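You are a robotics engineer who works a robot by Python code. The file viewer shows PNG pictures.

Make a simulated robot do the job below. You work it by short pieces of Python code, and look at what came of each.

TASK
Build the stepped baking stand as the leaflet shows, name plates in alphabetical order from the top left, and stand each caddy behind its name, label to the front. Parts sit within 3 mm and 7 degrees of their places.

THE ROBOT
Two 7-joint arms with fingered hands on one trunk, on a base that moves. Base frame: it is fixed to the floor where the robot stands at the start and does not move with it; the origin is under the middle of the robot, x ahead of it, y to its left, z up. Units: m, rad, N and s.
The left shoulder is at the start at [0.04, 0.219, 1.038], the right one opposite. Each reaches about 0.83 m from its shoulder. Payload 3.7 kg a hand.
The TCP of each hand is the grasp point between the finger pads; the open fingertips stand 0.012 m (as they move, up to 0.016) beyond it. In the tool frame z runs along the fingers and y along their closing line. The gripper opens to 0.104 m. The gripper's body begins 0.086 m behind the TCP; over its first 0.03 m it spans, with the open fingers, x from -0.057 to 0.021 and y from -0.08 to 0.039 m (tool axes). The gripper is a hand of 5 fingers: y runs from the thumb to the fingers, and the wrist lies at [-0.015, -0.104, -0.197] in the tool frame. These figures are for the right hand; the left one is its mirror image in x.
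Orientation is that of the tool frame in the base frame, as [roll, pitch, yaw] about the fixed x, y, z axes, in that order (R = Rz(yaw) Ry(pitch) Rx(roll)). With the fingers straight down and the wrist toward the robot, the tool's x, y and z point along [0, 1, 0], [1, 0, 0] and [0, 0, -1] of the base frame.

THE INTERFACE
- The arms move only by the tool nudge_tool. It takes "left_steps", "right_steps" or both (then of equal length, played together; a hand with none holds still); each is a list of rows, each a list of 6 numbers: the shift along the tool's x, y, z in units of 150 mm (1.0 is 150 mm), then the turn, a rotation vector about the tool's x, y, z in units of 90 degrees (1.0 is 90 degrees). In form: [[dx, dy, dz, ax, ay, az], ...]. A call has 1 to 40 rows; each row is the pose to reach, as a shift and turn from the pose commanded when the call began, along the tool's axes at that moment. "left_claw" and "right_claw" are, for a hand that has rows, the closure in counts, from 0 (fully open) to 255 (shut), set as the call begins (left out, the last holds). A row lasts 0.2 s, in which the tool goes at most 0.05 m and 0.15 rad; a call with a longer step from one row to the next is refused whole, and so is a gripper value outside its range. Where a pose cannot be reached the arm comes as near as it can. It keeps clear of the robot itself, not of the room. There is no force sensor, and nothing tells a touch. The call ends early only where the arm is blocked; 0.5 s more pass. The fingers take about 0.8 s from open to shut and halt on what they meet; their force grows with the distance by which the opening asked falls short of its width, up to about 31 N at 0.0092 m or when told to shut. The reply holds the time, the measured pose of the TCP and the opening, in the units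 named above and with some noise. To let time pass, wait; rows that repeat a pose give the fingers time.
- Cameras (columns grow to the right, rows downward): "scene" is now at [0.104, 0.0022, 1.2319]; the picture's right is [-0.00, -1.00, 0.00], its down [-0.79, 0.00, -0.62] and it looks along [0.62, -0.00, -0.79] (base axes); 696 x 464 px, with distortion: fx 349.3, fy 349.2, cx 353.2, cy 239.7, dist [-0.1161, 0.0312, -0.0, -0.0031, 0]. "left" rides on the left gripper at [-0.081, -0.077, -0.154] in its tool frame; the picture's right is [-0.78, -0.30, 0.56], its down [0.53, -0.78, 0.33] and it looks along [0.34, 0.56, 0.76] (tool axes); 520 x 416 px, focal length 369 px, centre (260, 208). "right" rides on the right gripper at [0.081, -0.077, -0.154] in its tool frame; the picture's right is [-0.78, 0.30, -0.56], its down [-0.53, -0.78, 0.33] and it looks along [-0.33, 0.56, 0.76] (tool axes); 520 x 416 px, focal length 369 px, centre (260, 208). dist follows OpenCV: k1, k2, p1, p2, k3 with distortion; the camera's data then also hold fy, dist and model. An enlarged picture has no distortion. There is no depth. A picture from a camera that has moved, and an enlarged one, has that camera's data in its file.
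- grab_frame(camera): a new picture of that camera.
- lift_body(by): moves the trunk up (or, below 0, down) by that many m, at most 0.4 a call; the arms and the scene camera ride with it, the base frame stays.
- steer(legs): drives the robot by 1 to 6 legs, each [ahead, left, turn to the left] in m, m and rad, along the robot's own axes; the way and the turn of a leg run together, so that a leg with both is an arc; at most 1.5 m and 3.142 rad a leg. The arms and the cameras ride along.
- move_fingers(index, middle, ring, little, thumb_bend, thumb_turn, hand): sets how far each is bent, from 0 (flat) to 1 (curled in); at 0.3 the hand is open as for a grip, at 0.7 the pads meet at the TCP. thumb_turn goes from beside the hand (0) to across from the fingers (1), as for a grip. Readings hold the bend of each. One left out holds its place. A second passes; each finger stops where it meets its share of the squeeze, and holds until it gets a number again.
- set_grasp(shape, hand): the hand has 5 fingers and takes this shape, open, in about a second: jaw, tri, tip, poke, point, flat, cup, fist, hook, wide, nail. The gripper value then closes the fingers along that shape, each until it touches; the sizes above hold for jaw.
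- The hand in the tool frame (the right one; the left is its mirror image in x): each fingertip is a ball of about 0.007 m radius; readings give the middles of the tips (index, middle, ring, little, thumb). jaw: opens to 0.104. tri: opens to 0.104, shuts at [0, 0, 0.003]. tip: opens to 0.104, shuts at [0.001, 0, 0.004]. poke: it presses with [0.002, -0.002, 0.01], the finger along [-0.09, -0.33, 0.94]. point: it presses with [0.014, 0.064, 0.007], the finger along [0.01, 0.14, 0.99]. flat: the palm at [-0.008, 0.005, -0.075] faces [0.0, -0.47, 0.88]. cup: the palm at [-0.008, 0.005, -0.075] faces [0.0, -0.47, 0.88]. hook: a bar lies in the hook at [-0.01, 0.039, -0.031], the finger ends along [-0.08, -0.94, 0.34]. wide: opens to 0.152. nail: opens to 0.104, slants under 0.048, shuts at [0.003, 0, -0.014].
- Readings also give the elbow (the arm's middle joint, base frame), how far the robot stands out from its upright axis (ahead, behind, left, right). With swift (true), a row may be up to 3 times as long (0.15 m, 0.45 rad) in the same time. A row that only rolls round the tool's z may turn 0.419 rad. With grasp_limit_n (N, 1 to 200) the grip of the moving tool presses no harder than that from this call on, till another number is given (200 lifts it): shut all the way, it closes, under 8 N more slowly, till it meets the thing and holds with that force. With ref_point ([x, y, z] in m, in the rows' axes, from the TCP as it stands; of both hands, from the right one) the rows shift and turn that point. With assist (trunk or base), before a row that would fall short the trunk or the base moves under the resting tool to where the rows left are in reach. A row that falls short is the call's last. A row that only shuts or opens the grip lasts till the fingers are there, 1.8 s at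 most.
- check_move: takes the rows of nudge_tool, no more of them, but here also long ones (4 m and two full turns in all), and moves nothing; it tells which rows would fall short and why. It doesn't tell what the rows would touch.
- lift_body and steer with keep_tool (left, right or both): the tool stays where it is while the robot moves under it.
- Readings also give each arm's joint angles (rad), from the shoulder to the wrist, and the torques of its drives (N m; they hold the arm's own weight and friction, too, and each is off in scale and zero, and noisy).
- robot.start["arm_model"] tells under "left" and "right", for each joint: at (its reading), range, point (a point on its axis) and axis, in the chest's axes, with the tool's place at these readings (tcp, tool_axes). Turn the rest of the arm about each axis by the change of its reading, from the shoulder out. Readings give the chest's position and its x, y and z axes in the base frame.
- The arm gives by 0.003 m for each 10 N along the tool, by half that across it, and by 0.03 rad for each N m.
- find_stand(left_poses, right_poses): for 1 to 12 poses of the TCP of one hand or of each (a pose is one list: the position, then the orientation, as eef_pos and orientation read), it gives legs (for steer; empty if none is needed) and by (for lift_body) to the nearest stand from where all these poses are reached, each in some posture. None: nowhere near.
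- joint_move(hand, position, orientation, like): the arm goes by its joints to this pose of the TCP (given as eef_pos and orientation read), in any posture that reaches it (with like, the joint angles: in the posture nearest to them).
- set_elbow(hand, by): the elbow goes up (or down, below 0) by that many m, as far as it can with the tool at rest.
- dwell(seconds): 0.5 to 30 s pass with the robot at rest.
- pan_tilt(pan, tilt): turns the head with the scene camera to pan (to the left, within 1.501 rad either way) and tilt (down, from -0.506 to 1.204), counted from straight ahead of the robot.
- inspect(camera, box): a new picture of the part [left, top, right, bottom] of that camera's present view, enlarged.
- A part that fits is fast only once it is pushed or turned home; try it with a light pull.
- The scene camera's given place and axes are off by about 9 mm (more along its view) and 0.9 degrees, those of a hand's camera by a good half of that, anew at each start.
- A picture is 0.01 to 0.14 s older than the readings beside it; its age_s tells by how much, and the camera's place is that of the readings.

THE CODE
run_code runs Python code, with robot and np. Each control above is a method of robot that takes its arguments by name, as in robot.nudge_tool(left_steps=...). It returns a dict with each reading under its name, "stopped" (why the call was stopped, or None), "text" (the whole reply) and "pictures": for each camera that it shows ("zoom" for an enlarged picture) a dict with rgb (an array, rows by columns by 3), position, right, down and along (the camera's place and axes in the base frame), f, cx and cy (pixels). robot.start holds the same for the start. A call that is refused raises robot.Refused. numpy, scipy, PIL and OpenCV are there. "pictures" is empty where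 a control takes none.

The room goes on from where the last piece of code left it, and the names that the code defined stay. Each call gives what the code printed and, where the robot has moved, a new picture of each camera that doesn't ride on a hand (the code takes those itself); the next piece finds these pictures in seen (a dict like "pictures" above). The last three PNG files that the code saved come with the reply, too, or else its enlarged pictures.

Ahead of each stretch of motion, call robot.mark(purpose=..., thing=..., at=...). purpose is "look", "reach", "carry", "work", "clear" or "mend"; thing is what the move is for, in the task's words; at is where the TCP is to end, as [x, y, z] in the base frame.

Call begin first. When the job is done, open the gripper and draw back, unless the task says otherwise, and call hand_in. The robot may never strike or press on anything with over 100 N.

Request:
begin()

```text
The code runs in /workdir/runs/start0.
clock: 0.0
left_eef_pos: [0.372, 0.4586, 1.0209]
left_orientation: [-3.141, 0.002, 1.567]
left_gripper_width: 0.1035
left_shape: jaw
left_bend: [0.3, 0.3, 0.3, 0.3, 0.3, 0.97]
left_fingertips: [[-0.0062, 0.0585, 0.0032], [0.0118, 0.0593, 0.0048], [0.0274, 0.0603, 0.0004], [0.0432, 0.0569, -0.0191], [0.0002, -0.0598, 0.0023]]
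left_joint angles: [0.079, 1.501, 0.648, 1.911, 1.541, -1.665, 0.297]
left_joint torques: [5.29, 12.26, 5.26, -1.03, -0.2, 0.69, 0.04]
left_elbow: [0.0578, 0.5365, 1.0288]
right_eef_pos: [0.4257, 0.0215, 1.1166]
right_orientation: [3.142, 0.001, 1.572]
right_gripper_width: 0.1035
right_shape: jaw
right_bend: [0.3, 0.3, 0.3, 0.3, 0.3, 0.97]
right_fingertips: [[0.0059, 0.0575, 0.0029], [-0.0112, 0.0587, 0.0041], [-0.028, 0.0595, 0.0001], [-0.043, 0.0569, -0.0195], [-0.0002, -0.0595, 0.0023]]
right_joint angles: [2.143, 0.22, -1.311, 1.604, -1.635, 1.815, -1.773]
right_joint torques: [13.16, 2.02, 4.33, -2.04, -0.81, -0.16, 0.0]
right_elbow: [0.3031, -0.2682, 1.2132]
trunk travel left (down, up): [-0.275, 0.196]
robot x, y, heading: [0.0, 0.004, 0.0]
stands out: [0.502, 0.409, 0.6, 0.331]
chest position: [0.0, 0.0021, 1.0379]
chest axes: [[1.0, 0.0, -0.0007], [0.0, 1.0, -0.0021], [0.0007, 0.0021, 1.0]]
head pan, tilt: [-0.005, 0.904]
at 0 s; pictures: scene
```

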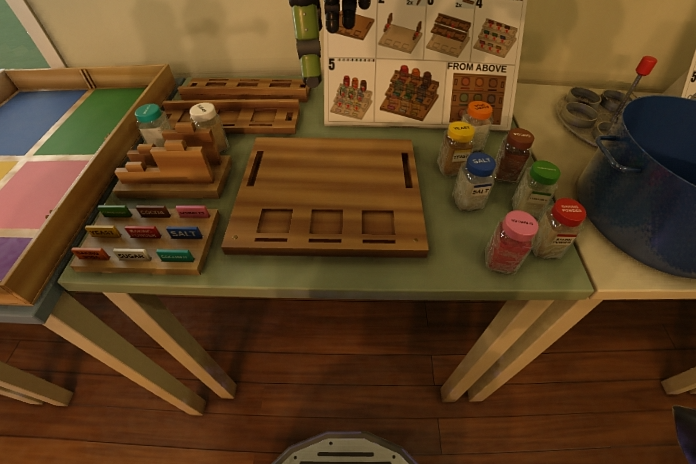

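```python
print(robot.start.keys())
print(robot.start['text'])
import json
print(robot.start['arm_model'])
from PIL import Image
def save(p,name): Image.fromarray(p['rgb']).save(name)
r=robot.inspect(camera='scene',box=[310,0,540,140]); save(r['pictures']['zoom'],'a.png'); print(r['text'])
r=robot.inspect(camera='scene',box=[60,60,330,290]); save(r['pictures']['zoom'],'b.png')
r=robot.inspect(camera='scene',box=[420,90,610,290]); save(r['pictures']['zoom'],'c.png')
print({k:v for k,v in r['pictures']['zoom'].items() if k!='rgb'}, r['pictures']['zoom']['rgb'].shape)
```

```text
dict_keys(['stopped', 'text', 'clock', 'left_eef_pos', 'left_orientation', 'left_gripper_width', 'left_shape', 'left_bend', 'left_fingertips', 'left_joint angles', 'left_joint torques', 'left_elbow', 'right_eef_pos', 'right_orientation', 'right_gripper_width', 'right_shape', 'right_bend', 'right_fingertips', 'right_joint angles', 'right_joint torques', 'right_elbow', 'trunk travel left (down, up)', 'robot x, y, heading', 'stands out', 'chest position', 'chest axes', 'head pan, tilt', 'pictures', 'arm_model'])
clock: 0.0
left_eef_pos: [0.372, 0.4586, 1.0209]
left_orientation: [-3.141, 0.002, 1.567]
left_gripper_width: 0.1035
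left_shape: jaw
left_bend: [0.3, 0.3, 0.3, 0.3, 0.3, 0.97]
left_fingertips: [[-0.0062, 0.0585, 0.0032], [0.0118, 0.0593, 0.0048], [0.0274, 0.0603, 0.0004], [0.0432, 0.0569, -0.0191], [0.0002, -0.0598, 0.0023]]
left_joint angles: [0.079, 1.501, 0.648, 1.911, 1.541, -1.665, 0.297]
left_joint torques: [5.29, 12.26, 5.26, -1.03, -0.2, 0.69, 0.04]
left_elbow: [0.0578, 0.5365, 1.0288]
right_eef_pos: [0.4257, 0.0215, 1.1166]
right_orientation: [3.142, 0.001, 1.572]
right_gripper_width: 0.1035
right_shape: jaw
right_bend: [0.3, 0.3, 0.3, 0.3, 0.3, 0.97]
right_fingertips: [[0.0059, 0.0575, 0.0029], [-0.0112, 0.0587, 0.0041], [-0.028, 0.0595, 0.0001], [-0.043, 0.0569, -0.0195], [-0.0002, -0.0595, 0.0023]]
right_joint angles: [2.143, 0.22, -1.311, 1.604, -1.635, 1.815, -1.773]
right_joint torques: [13.16, 2.02, 4.33, -2.04, -0.81, -0.16, 0.0]
right_elbow: [0.3031, -0.2682, 1.2132]
trunk travel left (down, up): [-0.275, 0.196]
robot x, y, heading: [0.0, 0.004, 0.0]
stands out: [0.502, 0.409, 0.6, 0.331]
chest position: [0.0, 0.0021, 1.0379]
chest axes: [[1.0, 0.0, -0.0007], [0.0, 1.0, -0.0021], [0.0007, 0.0021, 1.0]]
head pan, tilt: [-0.005, 0.904]
{'left': {'at': [0.07802, 1.50029, 0.64734, 1.91026, 1.54043, -1.66452, 0.29636], 'range': [[-1.15192, 2.96706], [-0.40143, 2.56563], [-2.56563, 2.56563], [0.03491, 2.51327], [-2.86234, 2.86234], [-2.00713, 2.00713], [-3.00197, 3.00197]], 'point': [[0.0393, 0.1484, 0.0009], [0.0393, 0.2169, 0.0011], [0.0398, 0.3119, -0.0054], [0.056, 0.5342, -0.0073], [0.127, 0.5258, 0.0565], [0.2671, 0.4674, 0.1854], [0.3002, 0.4675, 0.1415]], 'axis': [[0.0, -1.0, -0.0021], [0.9969, -0.0002, 0.0785], [-0.0055, -0.9977, 0.0682], [0.6637, -0.0547, -0.746], [-0.7034, 0.2935, -0.6474], [-0.234, -0.9556, -0.179], [-0.6024, -0.002, 0.7982]], 'slides': [False,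 False, False, False, False, False, False], 'tcp': [0.3716, 0.4529, -0.0119], 'tool_axes': [[0.0009, 1.0, 0.0032], [1.0, -0.0009, 0.0007], [0.0007, 0.0032, -1.0]]}, 'right': {'at': [2.14379, 0.21939, -1.31092, 1.60378, -1.63572, 1.81549, -1.77395], 'range': [[-1.15192, 2.96706], [-0.40143, 2.56563], [-2.56563, 2.56563], [0.03491, 2.51327], [-2.86234, 2.86234], [-2.00713, 2.00713], [-3.00197, 3.00197]], 'point': [[0.0393, -0.1528, 0.0003], [0.0393, -0.2213, 0.0001], [0.1173, -0.2422, 0.0505], [0.3001, -0.2719, 0.1747], [0.3175, -0.1867, 0.2149], [0.3195, 0.0023, 0.2775], [0.3526, 0.0024, 0.2336]], 'axis': [[0.0, -1.0, -0.0021], [0.5427, 0.0018, -0.8399], [0.8198, -0.2188, 0.5292], [-0.5714, -0.2525, 0.7808], [0.0103, 0.9492, 0.3144], [-0.7818, 0.2037, -0.5894], [0.6024, 0.0026, -0.7982]], 'slides': [False, False, False, False, False, False, False], 'tcp': [0.4241, 0.0179, 0.0804], 'tool_axes': [[0.0001, 1.0, 0.0033], [1.0, -0.0001, 0.0008], [0.0008, 0.0033, -1.0]]}}
2.79 times; it has an f, cx and cy of its own
{'position': array([0.104 , 0.0022, 1.2319]), 'right': array([-0.0048, -1.    ,  0.0021]), 'down': array([-0.7866,  0.0025, -0.6174]), 'along': array([ 0.6174, -0.0046, -0.7866]), 'f': 739.7, 'cx': -20.9, 'cy': 345.3, 'age_s': 0.048} (460, 696, 3)
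at 0 s; pictures: a.png, b.png, c.png
```

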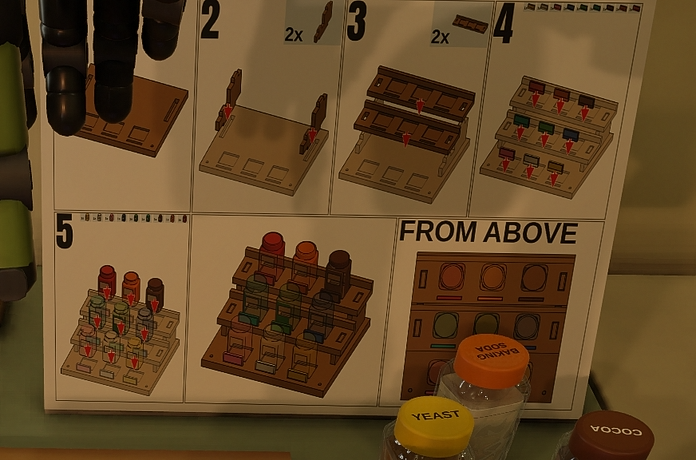

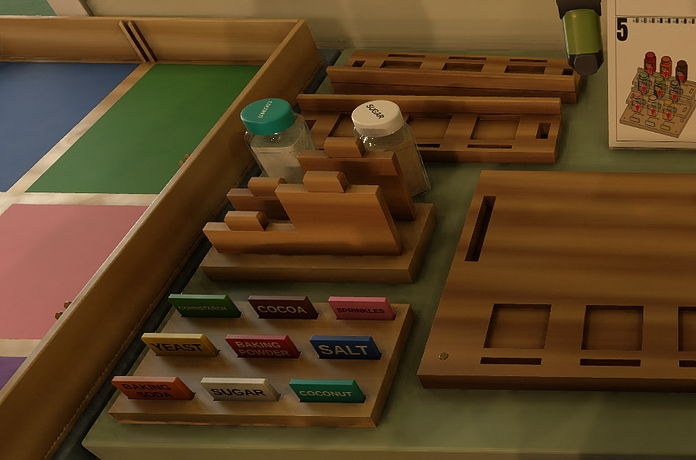

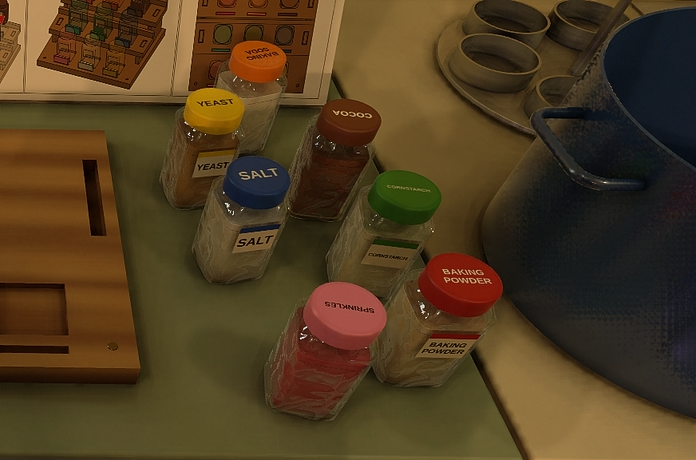

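```python
def zoom(box,name,cam='scene'):
    r=robot.inspect(camera=cam,box=box); p=r['pictures']['zoom']; save(p,name); return p
z1=zoom([370,0,480,73],'a.png')
z2=zoom([420,0,530,73],'b.png')
z3=zoom([370,58,480,131],'c.png')
```

```text
at 0 s; pictures: a.png, b.png, c.png
```

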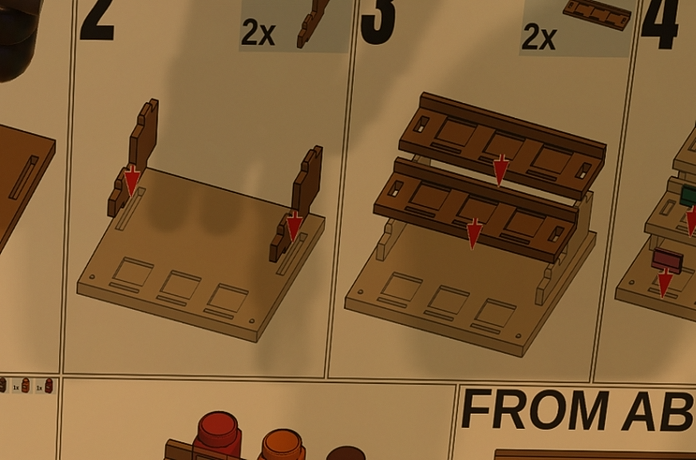

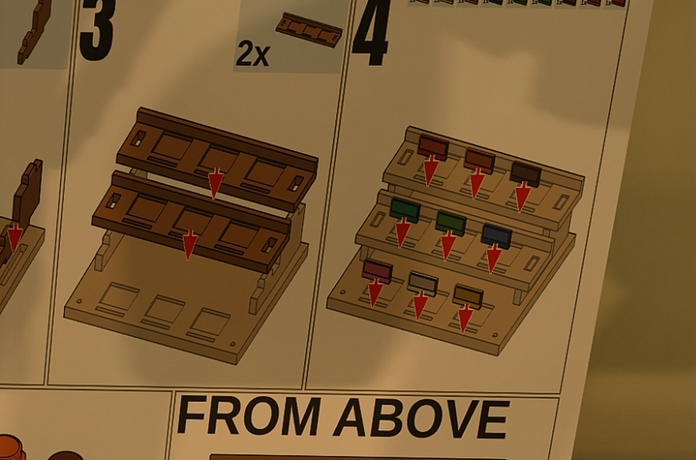

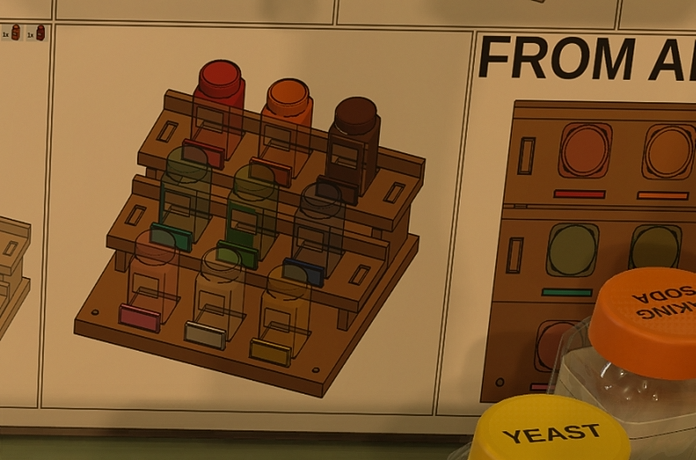

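```python
pl=robot.grab_frame(camera='left')['pictures']['left']; save(pl,'a.png')
pr=robot.grab_frame(camera='right')['pictures']['right']; save(pr,'b.png')
for p in (pl,pr,robot.start['pictures']['scene']): print({k:v for k,v in p.items() if k!='rgb'})
z=zoom([420,58,530,131],'c.png')
```

```text
{'position': array([0.2954, 0.3758, 1.1767]), 'right': array([-0.298 , -0.7758, -0.5561]), 'down': array([-0.7767,  0.5358, -0.3313]), 'along': array([ 0.555 ,  0.3331, -0.7622]), 'f': 369.2, 'cx': 260.0, 'cy': 208.0, 'age_s': 0.029}
{'position': array([0.3487, 0.1046, 1.2696]), 'right': array([ 0.297 , -0.7759,  0.5565]), 'down': array([-0.7771, -0.5352, -0.3314]), 'along': array([ 0.5549, -0.3341, -0.7618]), 'f': 369.2, 'cx': 260.0, 'cy': 208.0, 'age_s': 0.04}
{'position': array([0.104 , 0.0022, 1.2319]), 'right': array([-0.0048, -1.    ,  0.0021]), 'down': array([-0.7866,  0.0025, -0.6174]), 'along': array([ 0.6174, -0.0046, -0.7866]), 'f': 349.3, 'cx': 353.2, 'cy': 239.7, 'fy': 349.2, 'dist': array([-0.1161,  0.0312, -0.    , -0.0031,  0.    ]), 'model': 'radial', 'age_s': 0.048}
at 0 s; pictures: a.png, b.png, c.png
```

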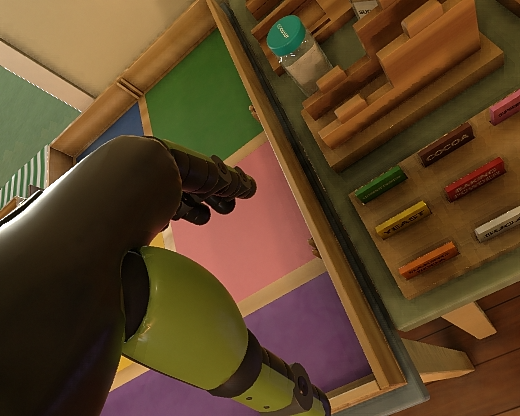

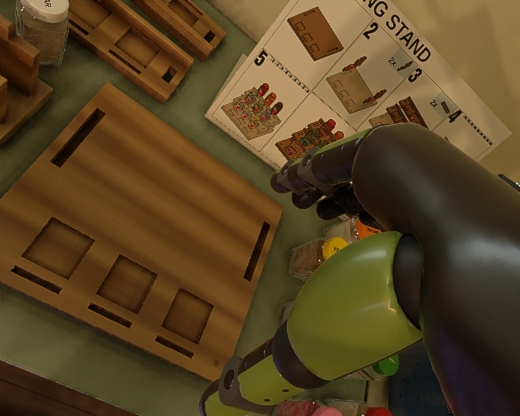

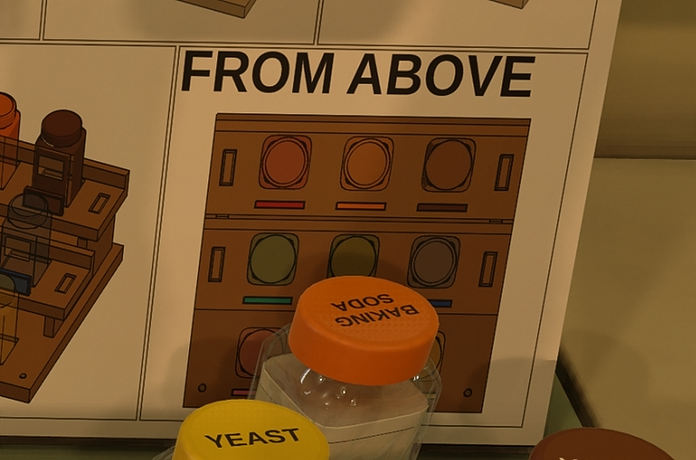

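```python
Z={}
Z['sup']=zoom([105,100,245,205],'a.png')
Z['shelf']=zoom([150,60,320,150],'b.png')
Z['plates']=zoom([60,185,230,290],'c.png')
```

```text
at 0 s; pictures: a.png, b.png, c.png
```

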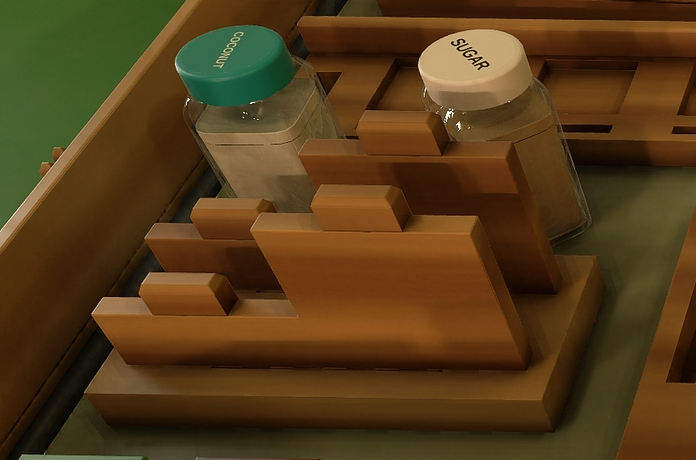

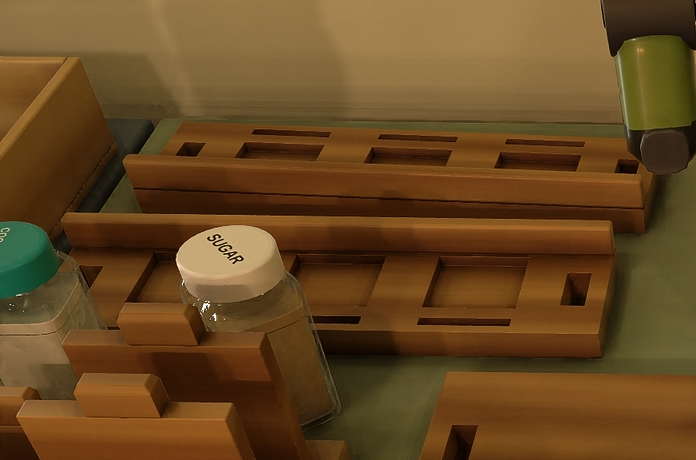

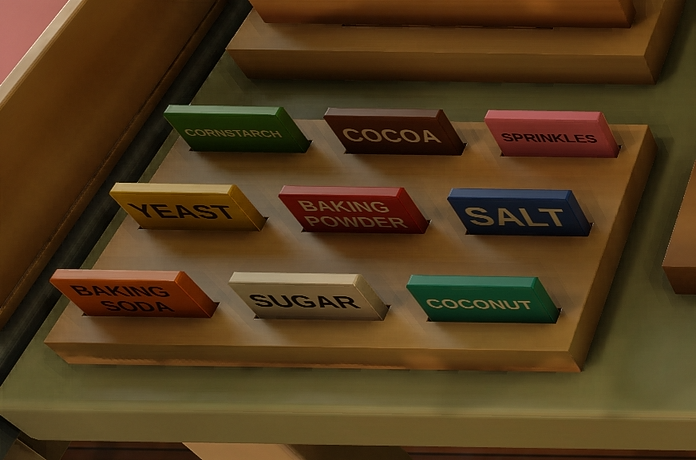

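```python
Z['base']=zoom([210,120,440,272],'a.png')
Z['Lsup']=zoom([260,0,520,208],'b.png','left')
Z['Rshelf']=zoom([0,0,260,208],'c.png','right')
for k in ['base','Lsup','Rshelf']: print({a:v for a,v in Z[k].items() if a!='rgb'},Z[k]['rgb'].shape)
```

```text
{'position': array([0.104 , 0.0022, 1.2319]), 'right': array([-0.0048, -1.    ,  0.0021]), 'down': array([-0.7866,  0.0025, -0.6174]), 'along': array([ 0.6174, -0.0046, -0.7866]), 'f': 1027.5, 'cx': 433.5, 'cy': 363.0, 'age_s': 0.048} (460, 696, 3)
{'position': array([0.2954, 0.3758, 1.1767]), 'right': array([-0.298 , -0.7758, -0.5561]), 'down': array([-0.7767,  0.5358, -0.3313]), 'along': array([ 0.555 ,  0.3331, -0.7622]), 'f': 738.5, 'cx': 0.0, 'cy': 416.0, 'age_s': 0.029} (416, 520, 3)
{'position': array([0.3487, 0.1046, 1.2696]), 'right': array([ 0.297 , -0.7759,  0.5565]), 'down': array([-0.7771, -0.5352, -0.3314]), 'along': array([ 0.5549, -0.3341, -0.7618]), 'f': 738.5, 'cx': 520.0, 'cy': 416.0, 'age_s': 0.04} (416, 520, 3)
at 0 s; pictures: a.png, b.png, c.png
```

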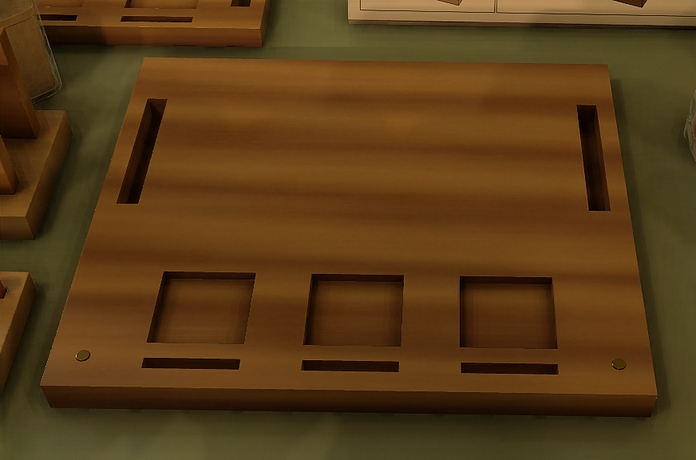

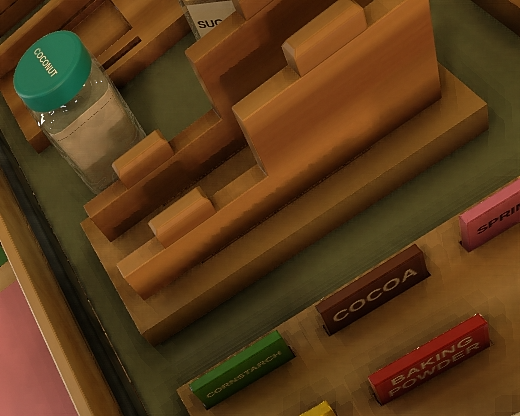

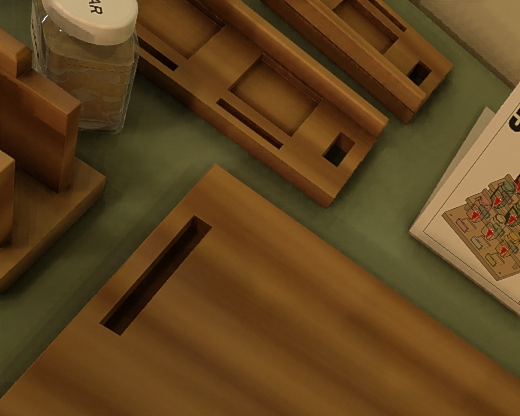

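```python
np.set_printoptions(precision=4,suppress=True,linewidth=160)
def ray(p,u,v):
    d=p['right']*(u-p['cx'])/p['f']+p['down']*(v-p['cy'])/p['f']+p['along']
    return np.array(p['position']),d/np.linalg.norm(d)
def tri(obs):
    A=np.zeros((3,3));b=np.zeros(3);rs=[]
    for p,u,v in obs:
        o,d=ray(p,u,v);M=np.eye(3)-np.outer(d,d);A+=M;b+=M@o;rs.append((o,M))
    x=np.linalg.solve(A,b);return x,[round(float(np.linalg.norm(M@(x-o))),4) for o,M in rs]
def onz(p,u,v,z):
    o,d=ray(p,u,v);return o+d*(z-o[2])/d[2]
print('base back-left',tri([(Z['base'],143,57),(Z['Rshelf'],217,164)]))
print('slot',tri([(Z['base'],147,99),(Z['Rshelf'],196,215)]))
print('slot',tri([(Z['base'],167,99),(Z['Rshelf'],212,227)]))
print('slot',tri([(Z['base'],117,203),(Z['Rshelf'],100,323)]))
print('slot',tri([(Z['base'],138,203),(Z['Rshelf'],119,336)]))
print('pocket',tri([(Z['base'],163,272),(pr,54,217)]))
print('pocket R',tri([(Z['base'],556,348),(pr,197,344)]))
print('screw R',tri([(Z['base'],618,364),(pr,216,363)]))
print('sup rack corner',tri([(Z['sup'],84,393),(Z['Lsup'],143,336)]))
print('sup rack corner',tri([(Z['sup'],544,402),(Z['Lsup'],487,104)]))
print('sup tall front left',tri([(Z['sup'],251,231),(Z['Lsup'],246,125)]))
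print('sup low front left',tri([(Z['sup'],92,314),(Z['Lsup'],127,278)]))
print('sup bottom r',tri([(Z['sup'],526,369),(Z['Lsup'],440,97)]))
print('shelf near corner',tri([(Z['shelf'],600,333),(Z['Rshelf'],333,197)]))
```

```text
base back-left (array([0.7237, 0.1989, 0.7955]), [0.0047, 0.0047])
slot (array([0.6745, 0.1873, 0.7971]), [0.0048, 0.0048])
slot (array([0.6736, 0.1741, 0.7977]), [0.0043, 0.0043])
slot (array([0.5643, 0.1863, 0.8044]), [0.0037, 0.0037])
slot (array([0.5628, 0.1733, 0.8057]), [0.0035, 0.0035])
pocket (array([0.504 , 0.1463, 0.8092]), [0.0057, 0.0057])
pocket R (array([ 0.4459, -0.0717,  0.8162]), [0.0084, 0.0084])
screw R (array([ 0.4348, -0.1035,  0.8177]), [0.0094, 0.0094])
sup rack corner (array([0.5445, 0.4299, 0.8172]), [0.0014, 0.0014])
sup rack corner (array([0.5383, 0.2319, 0.8206]), [0.0037, 0.0037])
sup tall front left (array([0.5579, 0.3291, 0.8918]), [0.0024, 0.0024])
sup low front left (array([0.5618, 0.4176, 0.8466]), [0.0022, 0.0022])
sup bottom r (array([0.5564, 0.2434, 0.8227]), [0.0038, 0.0038])
shelf near corner (array([0.7709, 0.1213, 0.7881]), [0.0047, 0.0047])
at 0 s; pictures: none, as the robot has not moved
```

```python
import time
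for i in range(4):
    r=robot.grab_frame(camera='left'); p=r['pictures']['left']
    print(list(r.keys()), p['position'],p['along'],p['right'])
print(r['text'])
r=robot.check_move(left_steps=[[0,0,0,0,0,0]]); print(r)
print([m for m in dir(robot) if not m.startswith('_')])
import os; print(os.cpu_count())
```

```text
['stopped', 'text', 'taken', 'pictures'] [0.2954 0.3758 1.1767] [ 0.555   0.3331 -0.7622] [-0.298  -0.7758 -0.5561]
['stopped', 'text', 'taken', 'pictures'] [0.2954 0.3758 1.1767] [ 0.555   0.3331 -0.7622] [-0.298  -0.7758 -0.5561]
['stopped', 'text', 'taken', 'pictures'] [0.2954 0.3758 1.1767] [ 0.555   0.3331 -0.7622] [-0.298  -0.7758 -0.5561]
['stopped', 'text', 'taken', 'pictures'] [0.2954 0.3758 1.1767] [ 0.555   0.3331 -0.7622] [-0.298  -0.7758 -0.5561]
taken
{'stopped': None, 'text': 'every row is in reach\nleft fingertips at the last pose, as now bent (base frame): [[0.43, 0.45, 1.021], [0.431, 0.467, 1.02], [0.432, 0.484, 1.024], [0.429, 0.499, 1.043], [0.313, 0.456, 1.022]]', 'every row is in reach': '', 'left fingertips at the last pose, as now bent (base frame)': [[0.43, 0.45, 1.021], [0.431, 0.467, 1.02], [0.432, 0.484, 1.024], [0.429, 0.499, 1.043], [0.313, 0.456, 1.022]], 'pictures': {}}
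['Refused', 'start']
2
at 0 s; pictures: scene
```

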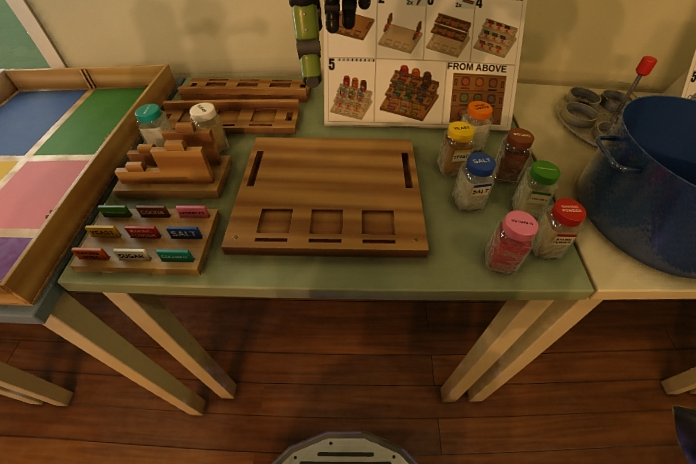

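```python
import cv2, pickle
from scipy.spatial.transform import Rotation as Rot
SIZE={'scene':(696,464),'left':(520,416),'right':(520,416)}
V={}
def mosaic(cam,box,k,name):
    """pinhole picture of box at k times"""
    W,H=SIZE[cam]; tw,th=W/k,H/k
    l,t,r,b=box
    nx=max(1,int(np.ceil((r-l-0.15*tw)/(0.85*tw)))); ny=max(1,int(np.ceil((b-t-0.15*th)/(0.85*th))))
    xs=np.linspace(l,r-tw,nx) if nx>1 else [min(max((l+r-tw)/2,0),W-tw)]
    ys=np.linspace(t,b-th,ny) if ny>1 else [min(max((t+b-th)/2,0),H-th)]
    tiles=[]
    for y in ys:
        for x in xs:
            bx=[int(round(x)),int(round(y)),min(W,int(round(x+tw))),min(H,int(round(y+th)))]
            tiles.append(robot.inspect(camera=cam,box=bx)['pictures']['zoom'])
    F=float(np.max([p['f'] for p in tiles]))
    x0=min(-p['cx']/p['f'] for p in tiles); x1=max((p['rgb'].shape[1]-p['cx'])/p['f'] for p in tiles)
    y0=min(-p['cy']/p['f'] for p in tiles); y1=max((p['rgb'].shape[0]-p['cy'])/p['f'] for p in tiles)
    w,h=int((x1-x0)*F),int((y1-y0)*F); cx,cy=-x0*F,-y0*F
    acc=np.zeros((h,w,3),np.float32); wt=np.zeros((h,w),np.float32)
    for p in tiles:
        s=F/p['f']; hh,ww=p['rgb'].shape[:2]
        # continuous coordinates: pixel i covers i..i+1
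        M=np.array([[s,0,cx-s*p['cx']+0.5*s-0.5],[0,s,cy-s*p['cy']+0.5*s-0.5]])
        wm=np.outer(np.minimum(np.arange(hh),np.arange(hh)[::-1]),np.minimum(np.arange(ww),np.arange(ww)[::-1])).astype(np.float32)
        a=cv2.warpAffine(wm,M,(w,h)); acc+=cv2.warpAffine(p['rgb'].astype(np.float32),M,(w,h),flags=cv2.INTER_CUBIC,borderMode=cv2.BORDER_REPLICATE)*a[...,None]; wt+=a
    img=np.clip(acc/np.maximum(wt,1e-6)[...,None],0,255).astype(np.uint8)
    p=tiles[0]
    V[name]=dict(cam=cam,rgb=img,position=p['position'],right=p['right'],down=p['down'],along=p['along'],f=F,cx=cx,cy=cy)
    return V[name]
t0=time.time()
p=mosaic('scene',[50,50,610,310],6,'S0'); print(p['rgb'].shape,p['f'],p['cx'],p['cy'],time.time()-t0)
p=mosaic('left',[240,0,520,330],4,'L0'); print(p['rgb'].shape,p['f'],p['cx'],p['cy'],time.time()-t0)
p=mosaic('right',[0,0,400,416],4,'R0'); print(p['rgb'].shape,p['f'],p['cx'],p['cy'],time.time()-t0)
def bright(img,g=0.7): return (255*(img/255.)**g).astype(np.uint8)
for n,f in zip(['S0','L0','R0'],['a.png','b.png','c.png']):
    im=V[n]['rgb']; s=1400/max(im.shape[:2]); Image.fromarray(bright(cv2.resize(im,None,fx=s,fy=s,interpolation=cv2.INTER_AREA))).save(f); print(n,s)
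```

```text
(1696, 3640, 3) 2061.1 1961.0670720618323 1231.6700670606958 42.11584949493408
(1320, 1120, 3) 1477.0 80.0 832.0 53.462754249572754
(1664, 1600, 3) 1477.0 1040.0 832.0 73.55530142784119
S0 0.38461538461538464
L0 1.0606060606060606
R0 0.8413461538461539
at 0 s; pictures: a.png, b.png, c.png
```

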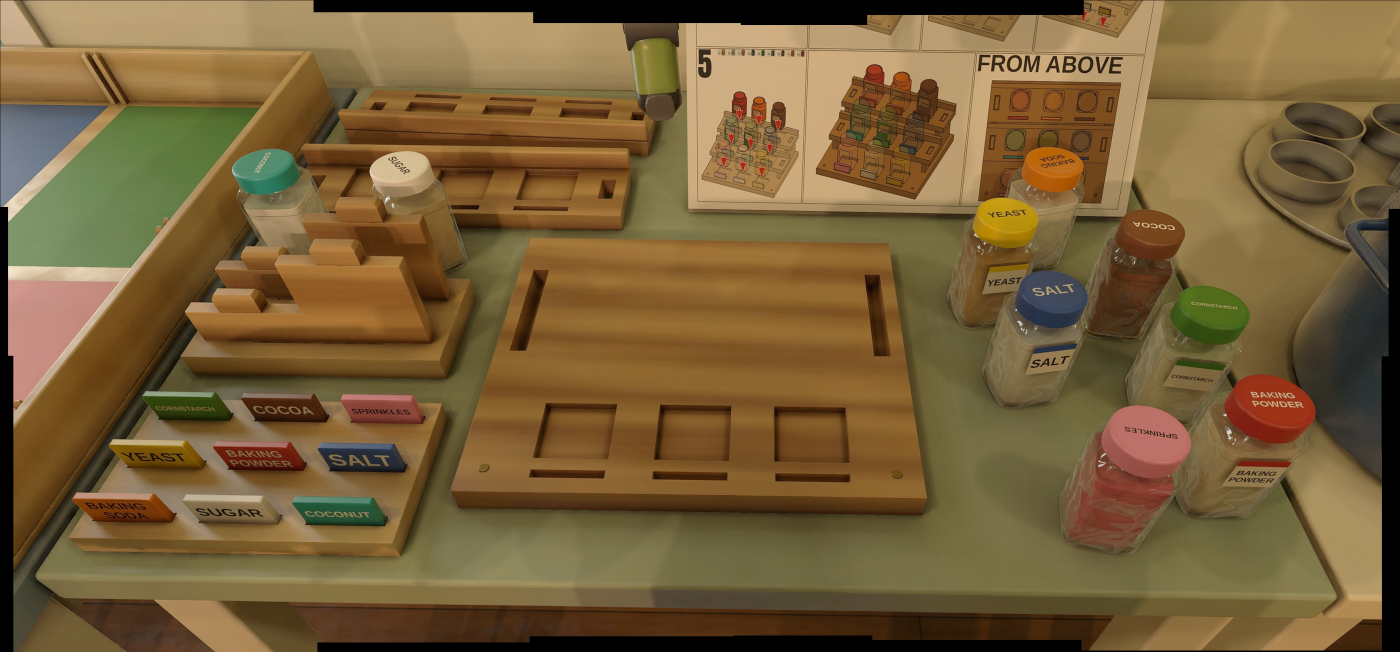

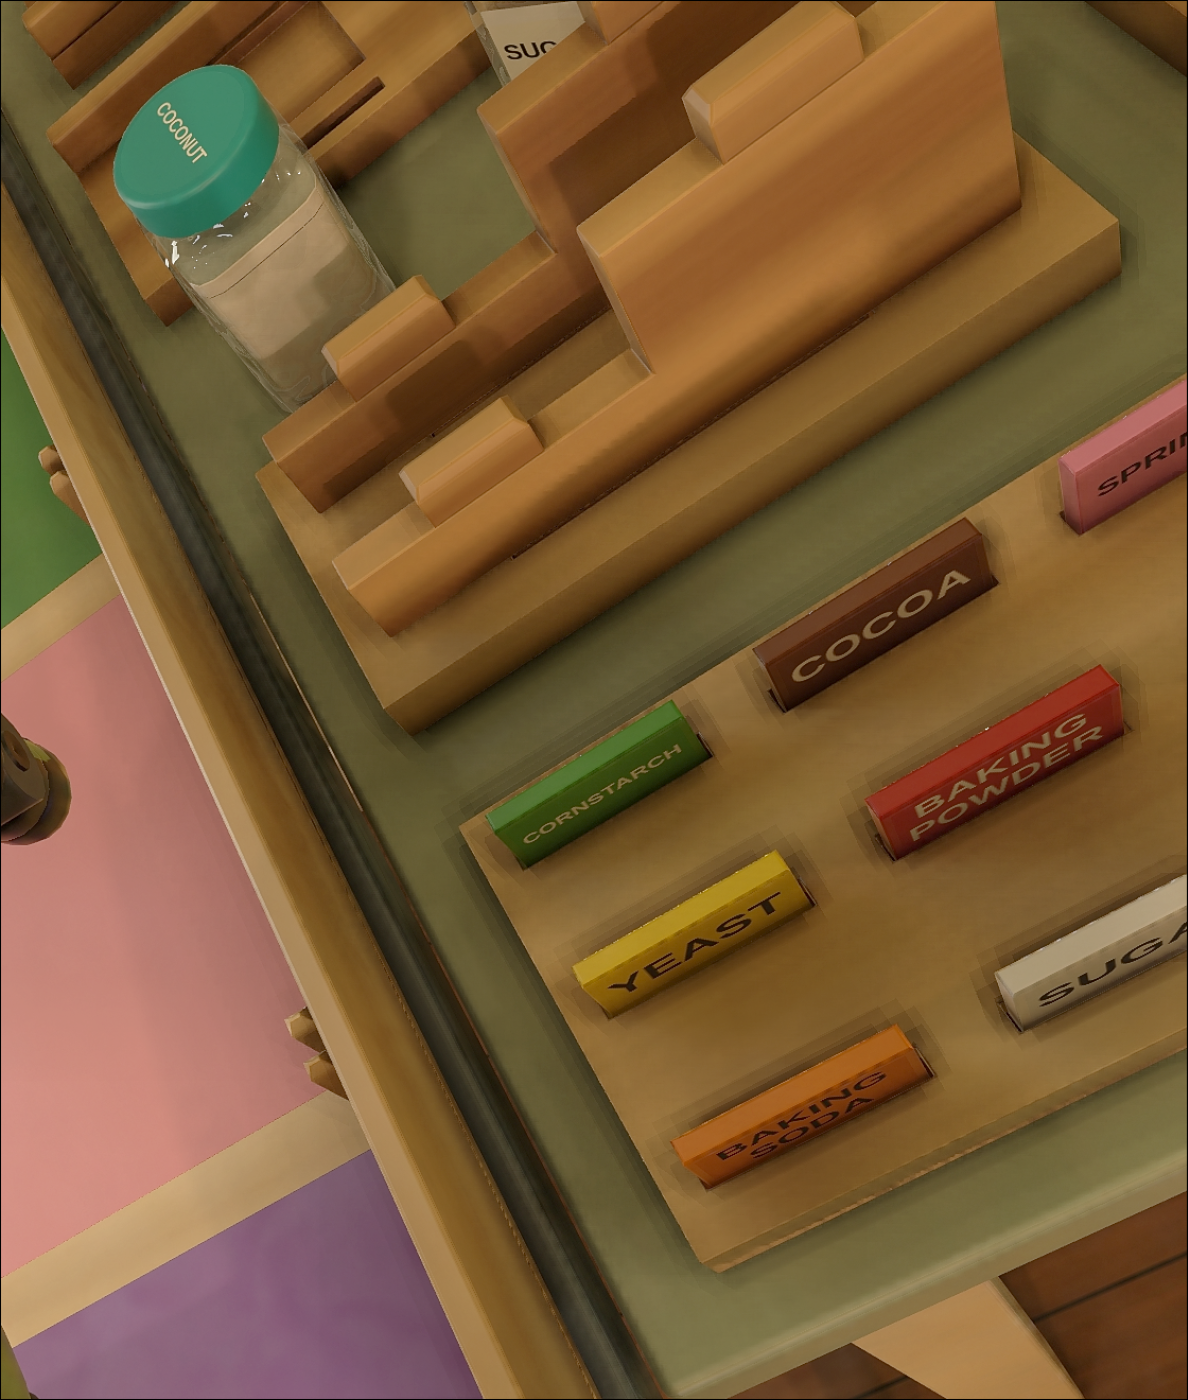

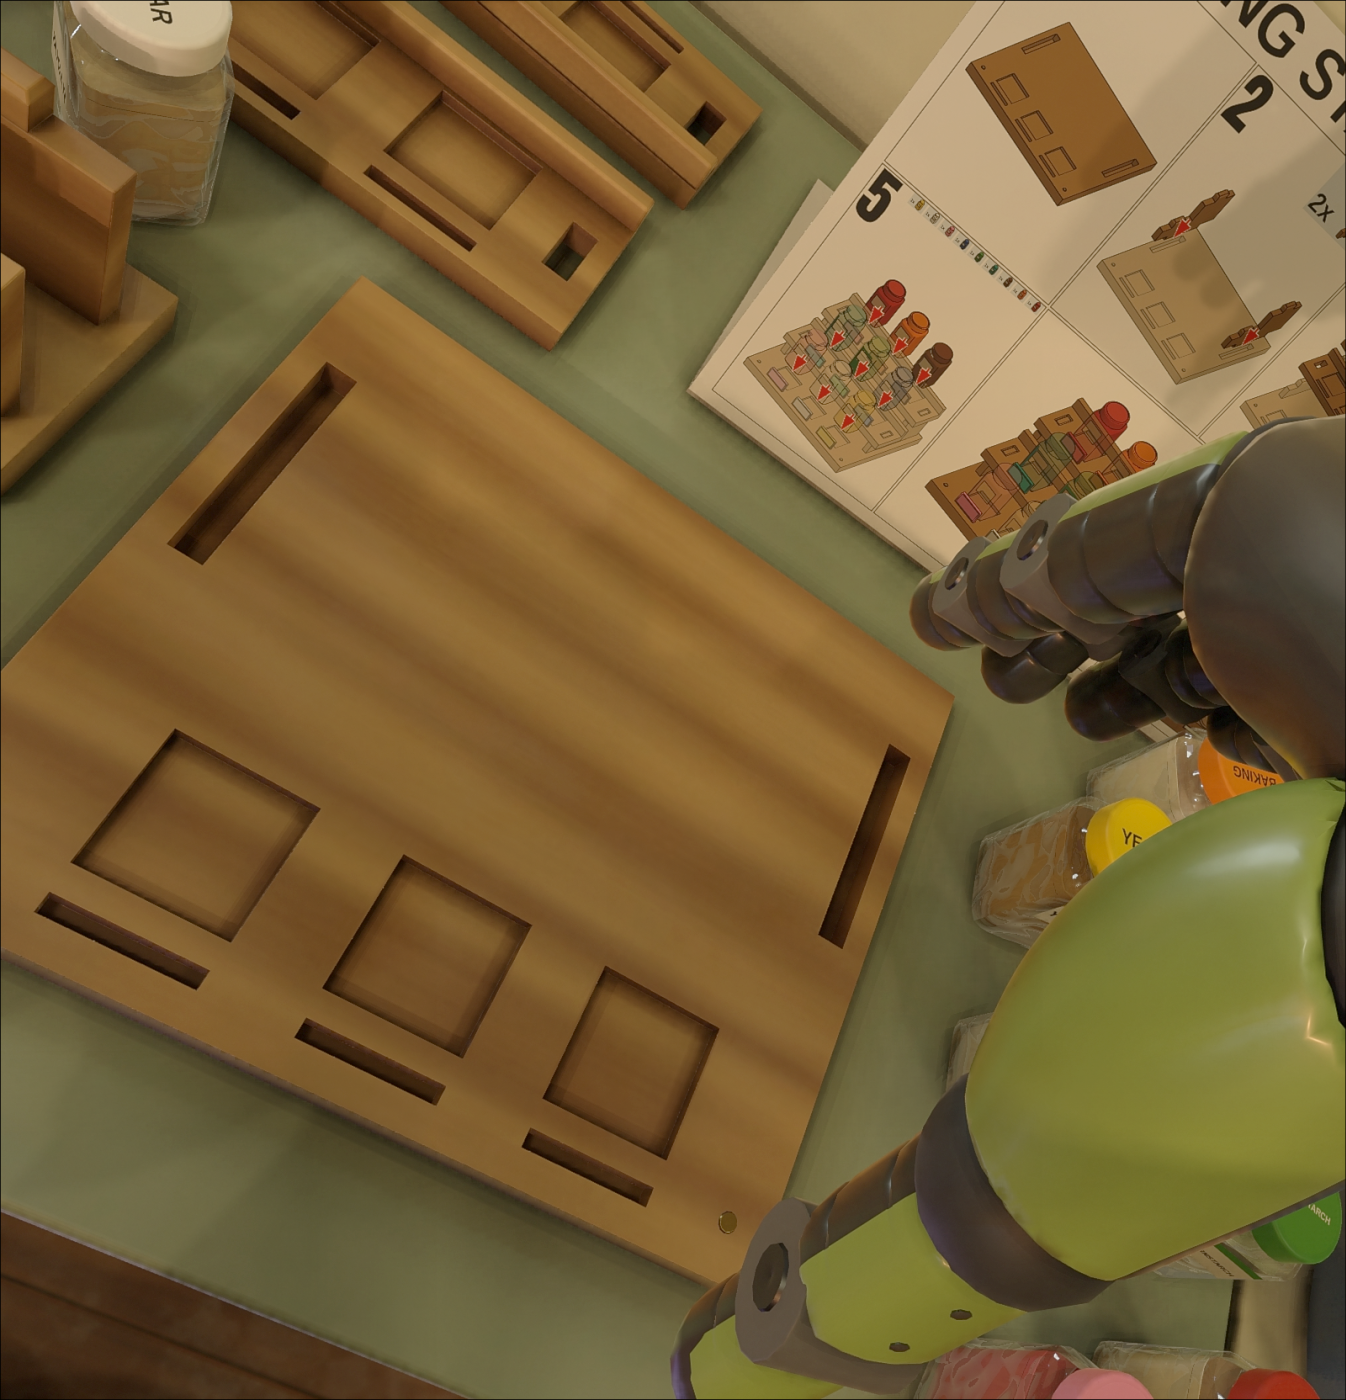

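```python
def crop(name,box,f,s=1.0,g=0.7,lines=None):
    l,t,r,b=[int(x) for x in box]; im=bright(V[name]['rgb'][max(t,0):b,max(l,0):r],g)
    if s!=1: im=cv2.resize(im,None,fx=s,fy=s,interpolation=cv2.INTER_CUBIC if s>1 else cv2.INTER_AREA)
    Image.fromarray(im).save(f)
crop('S0',[1100,550,2500,1400],'a.png')
crop('S0',[400,150,1800,1050],'b.png')
crop('S0',[50,950,1250,1650],'c.png')
```

```text
at 0 s; pictures: a.png, b.png, c.png
```

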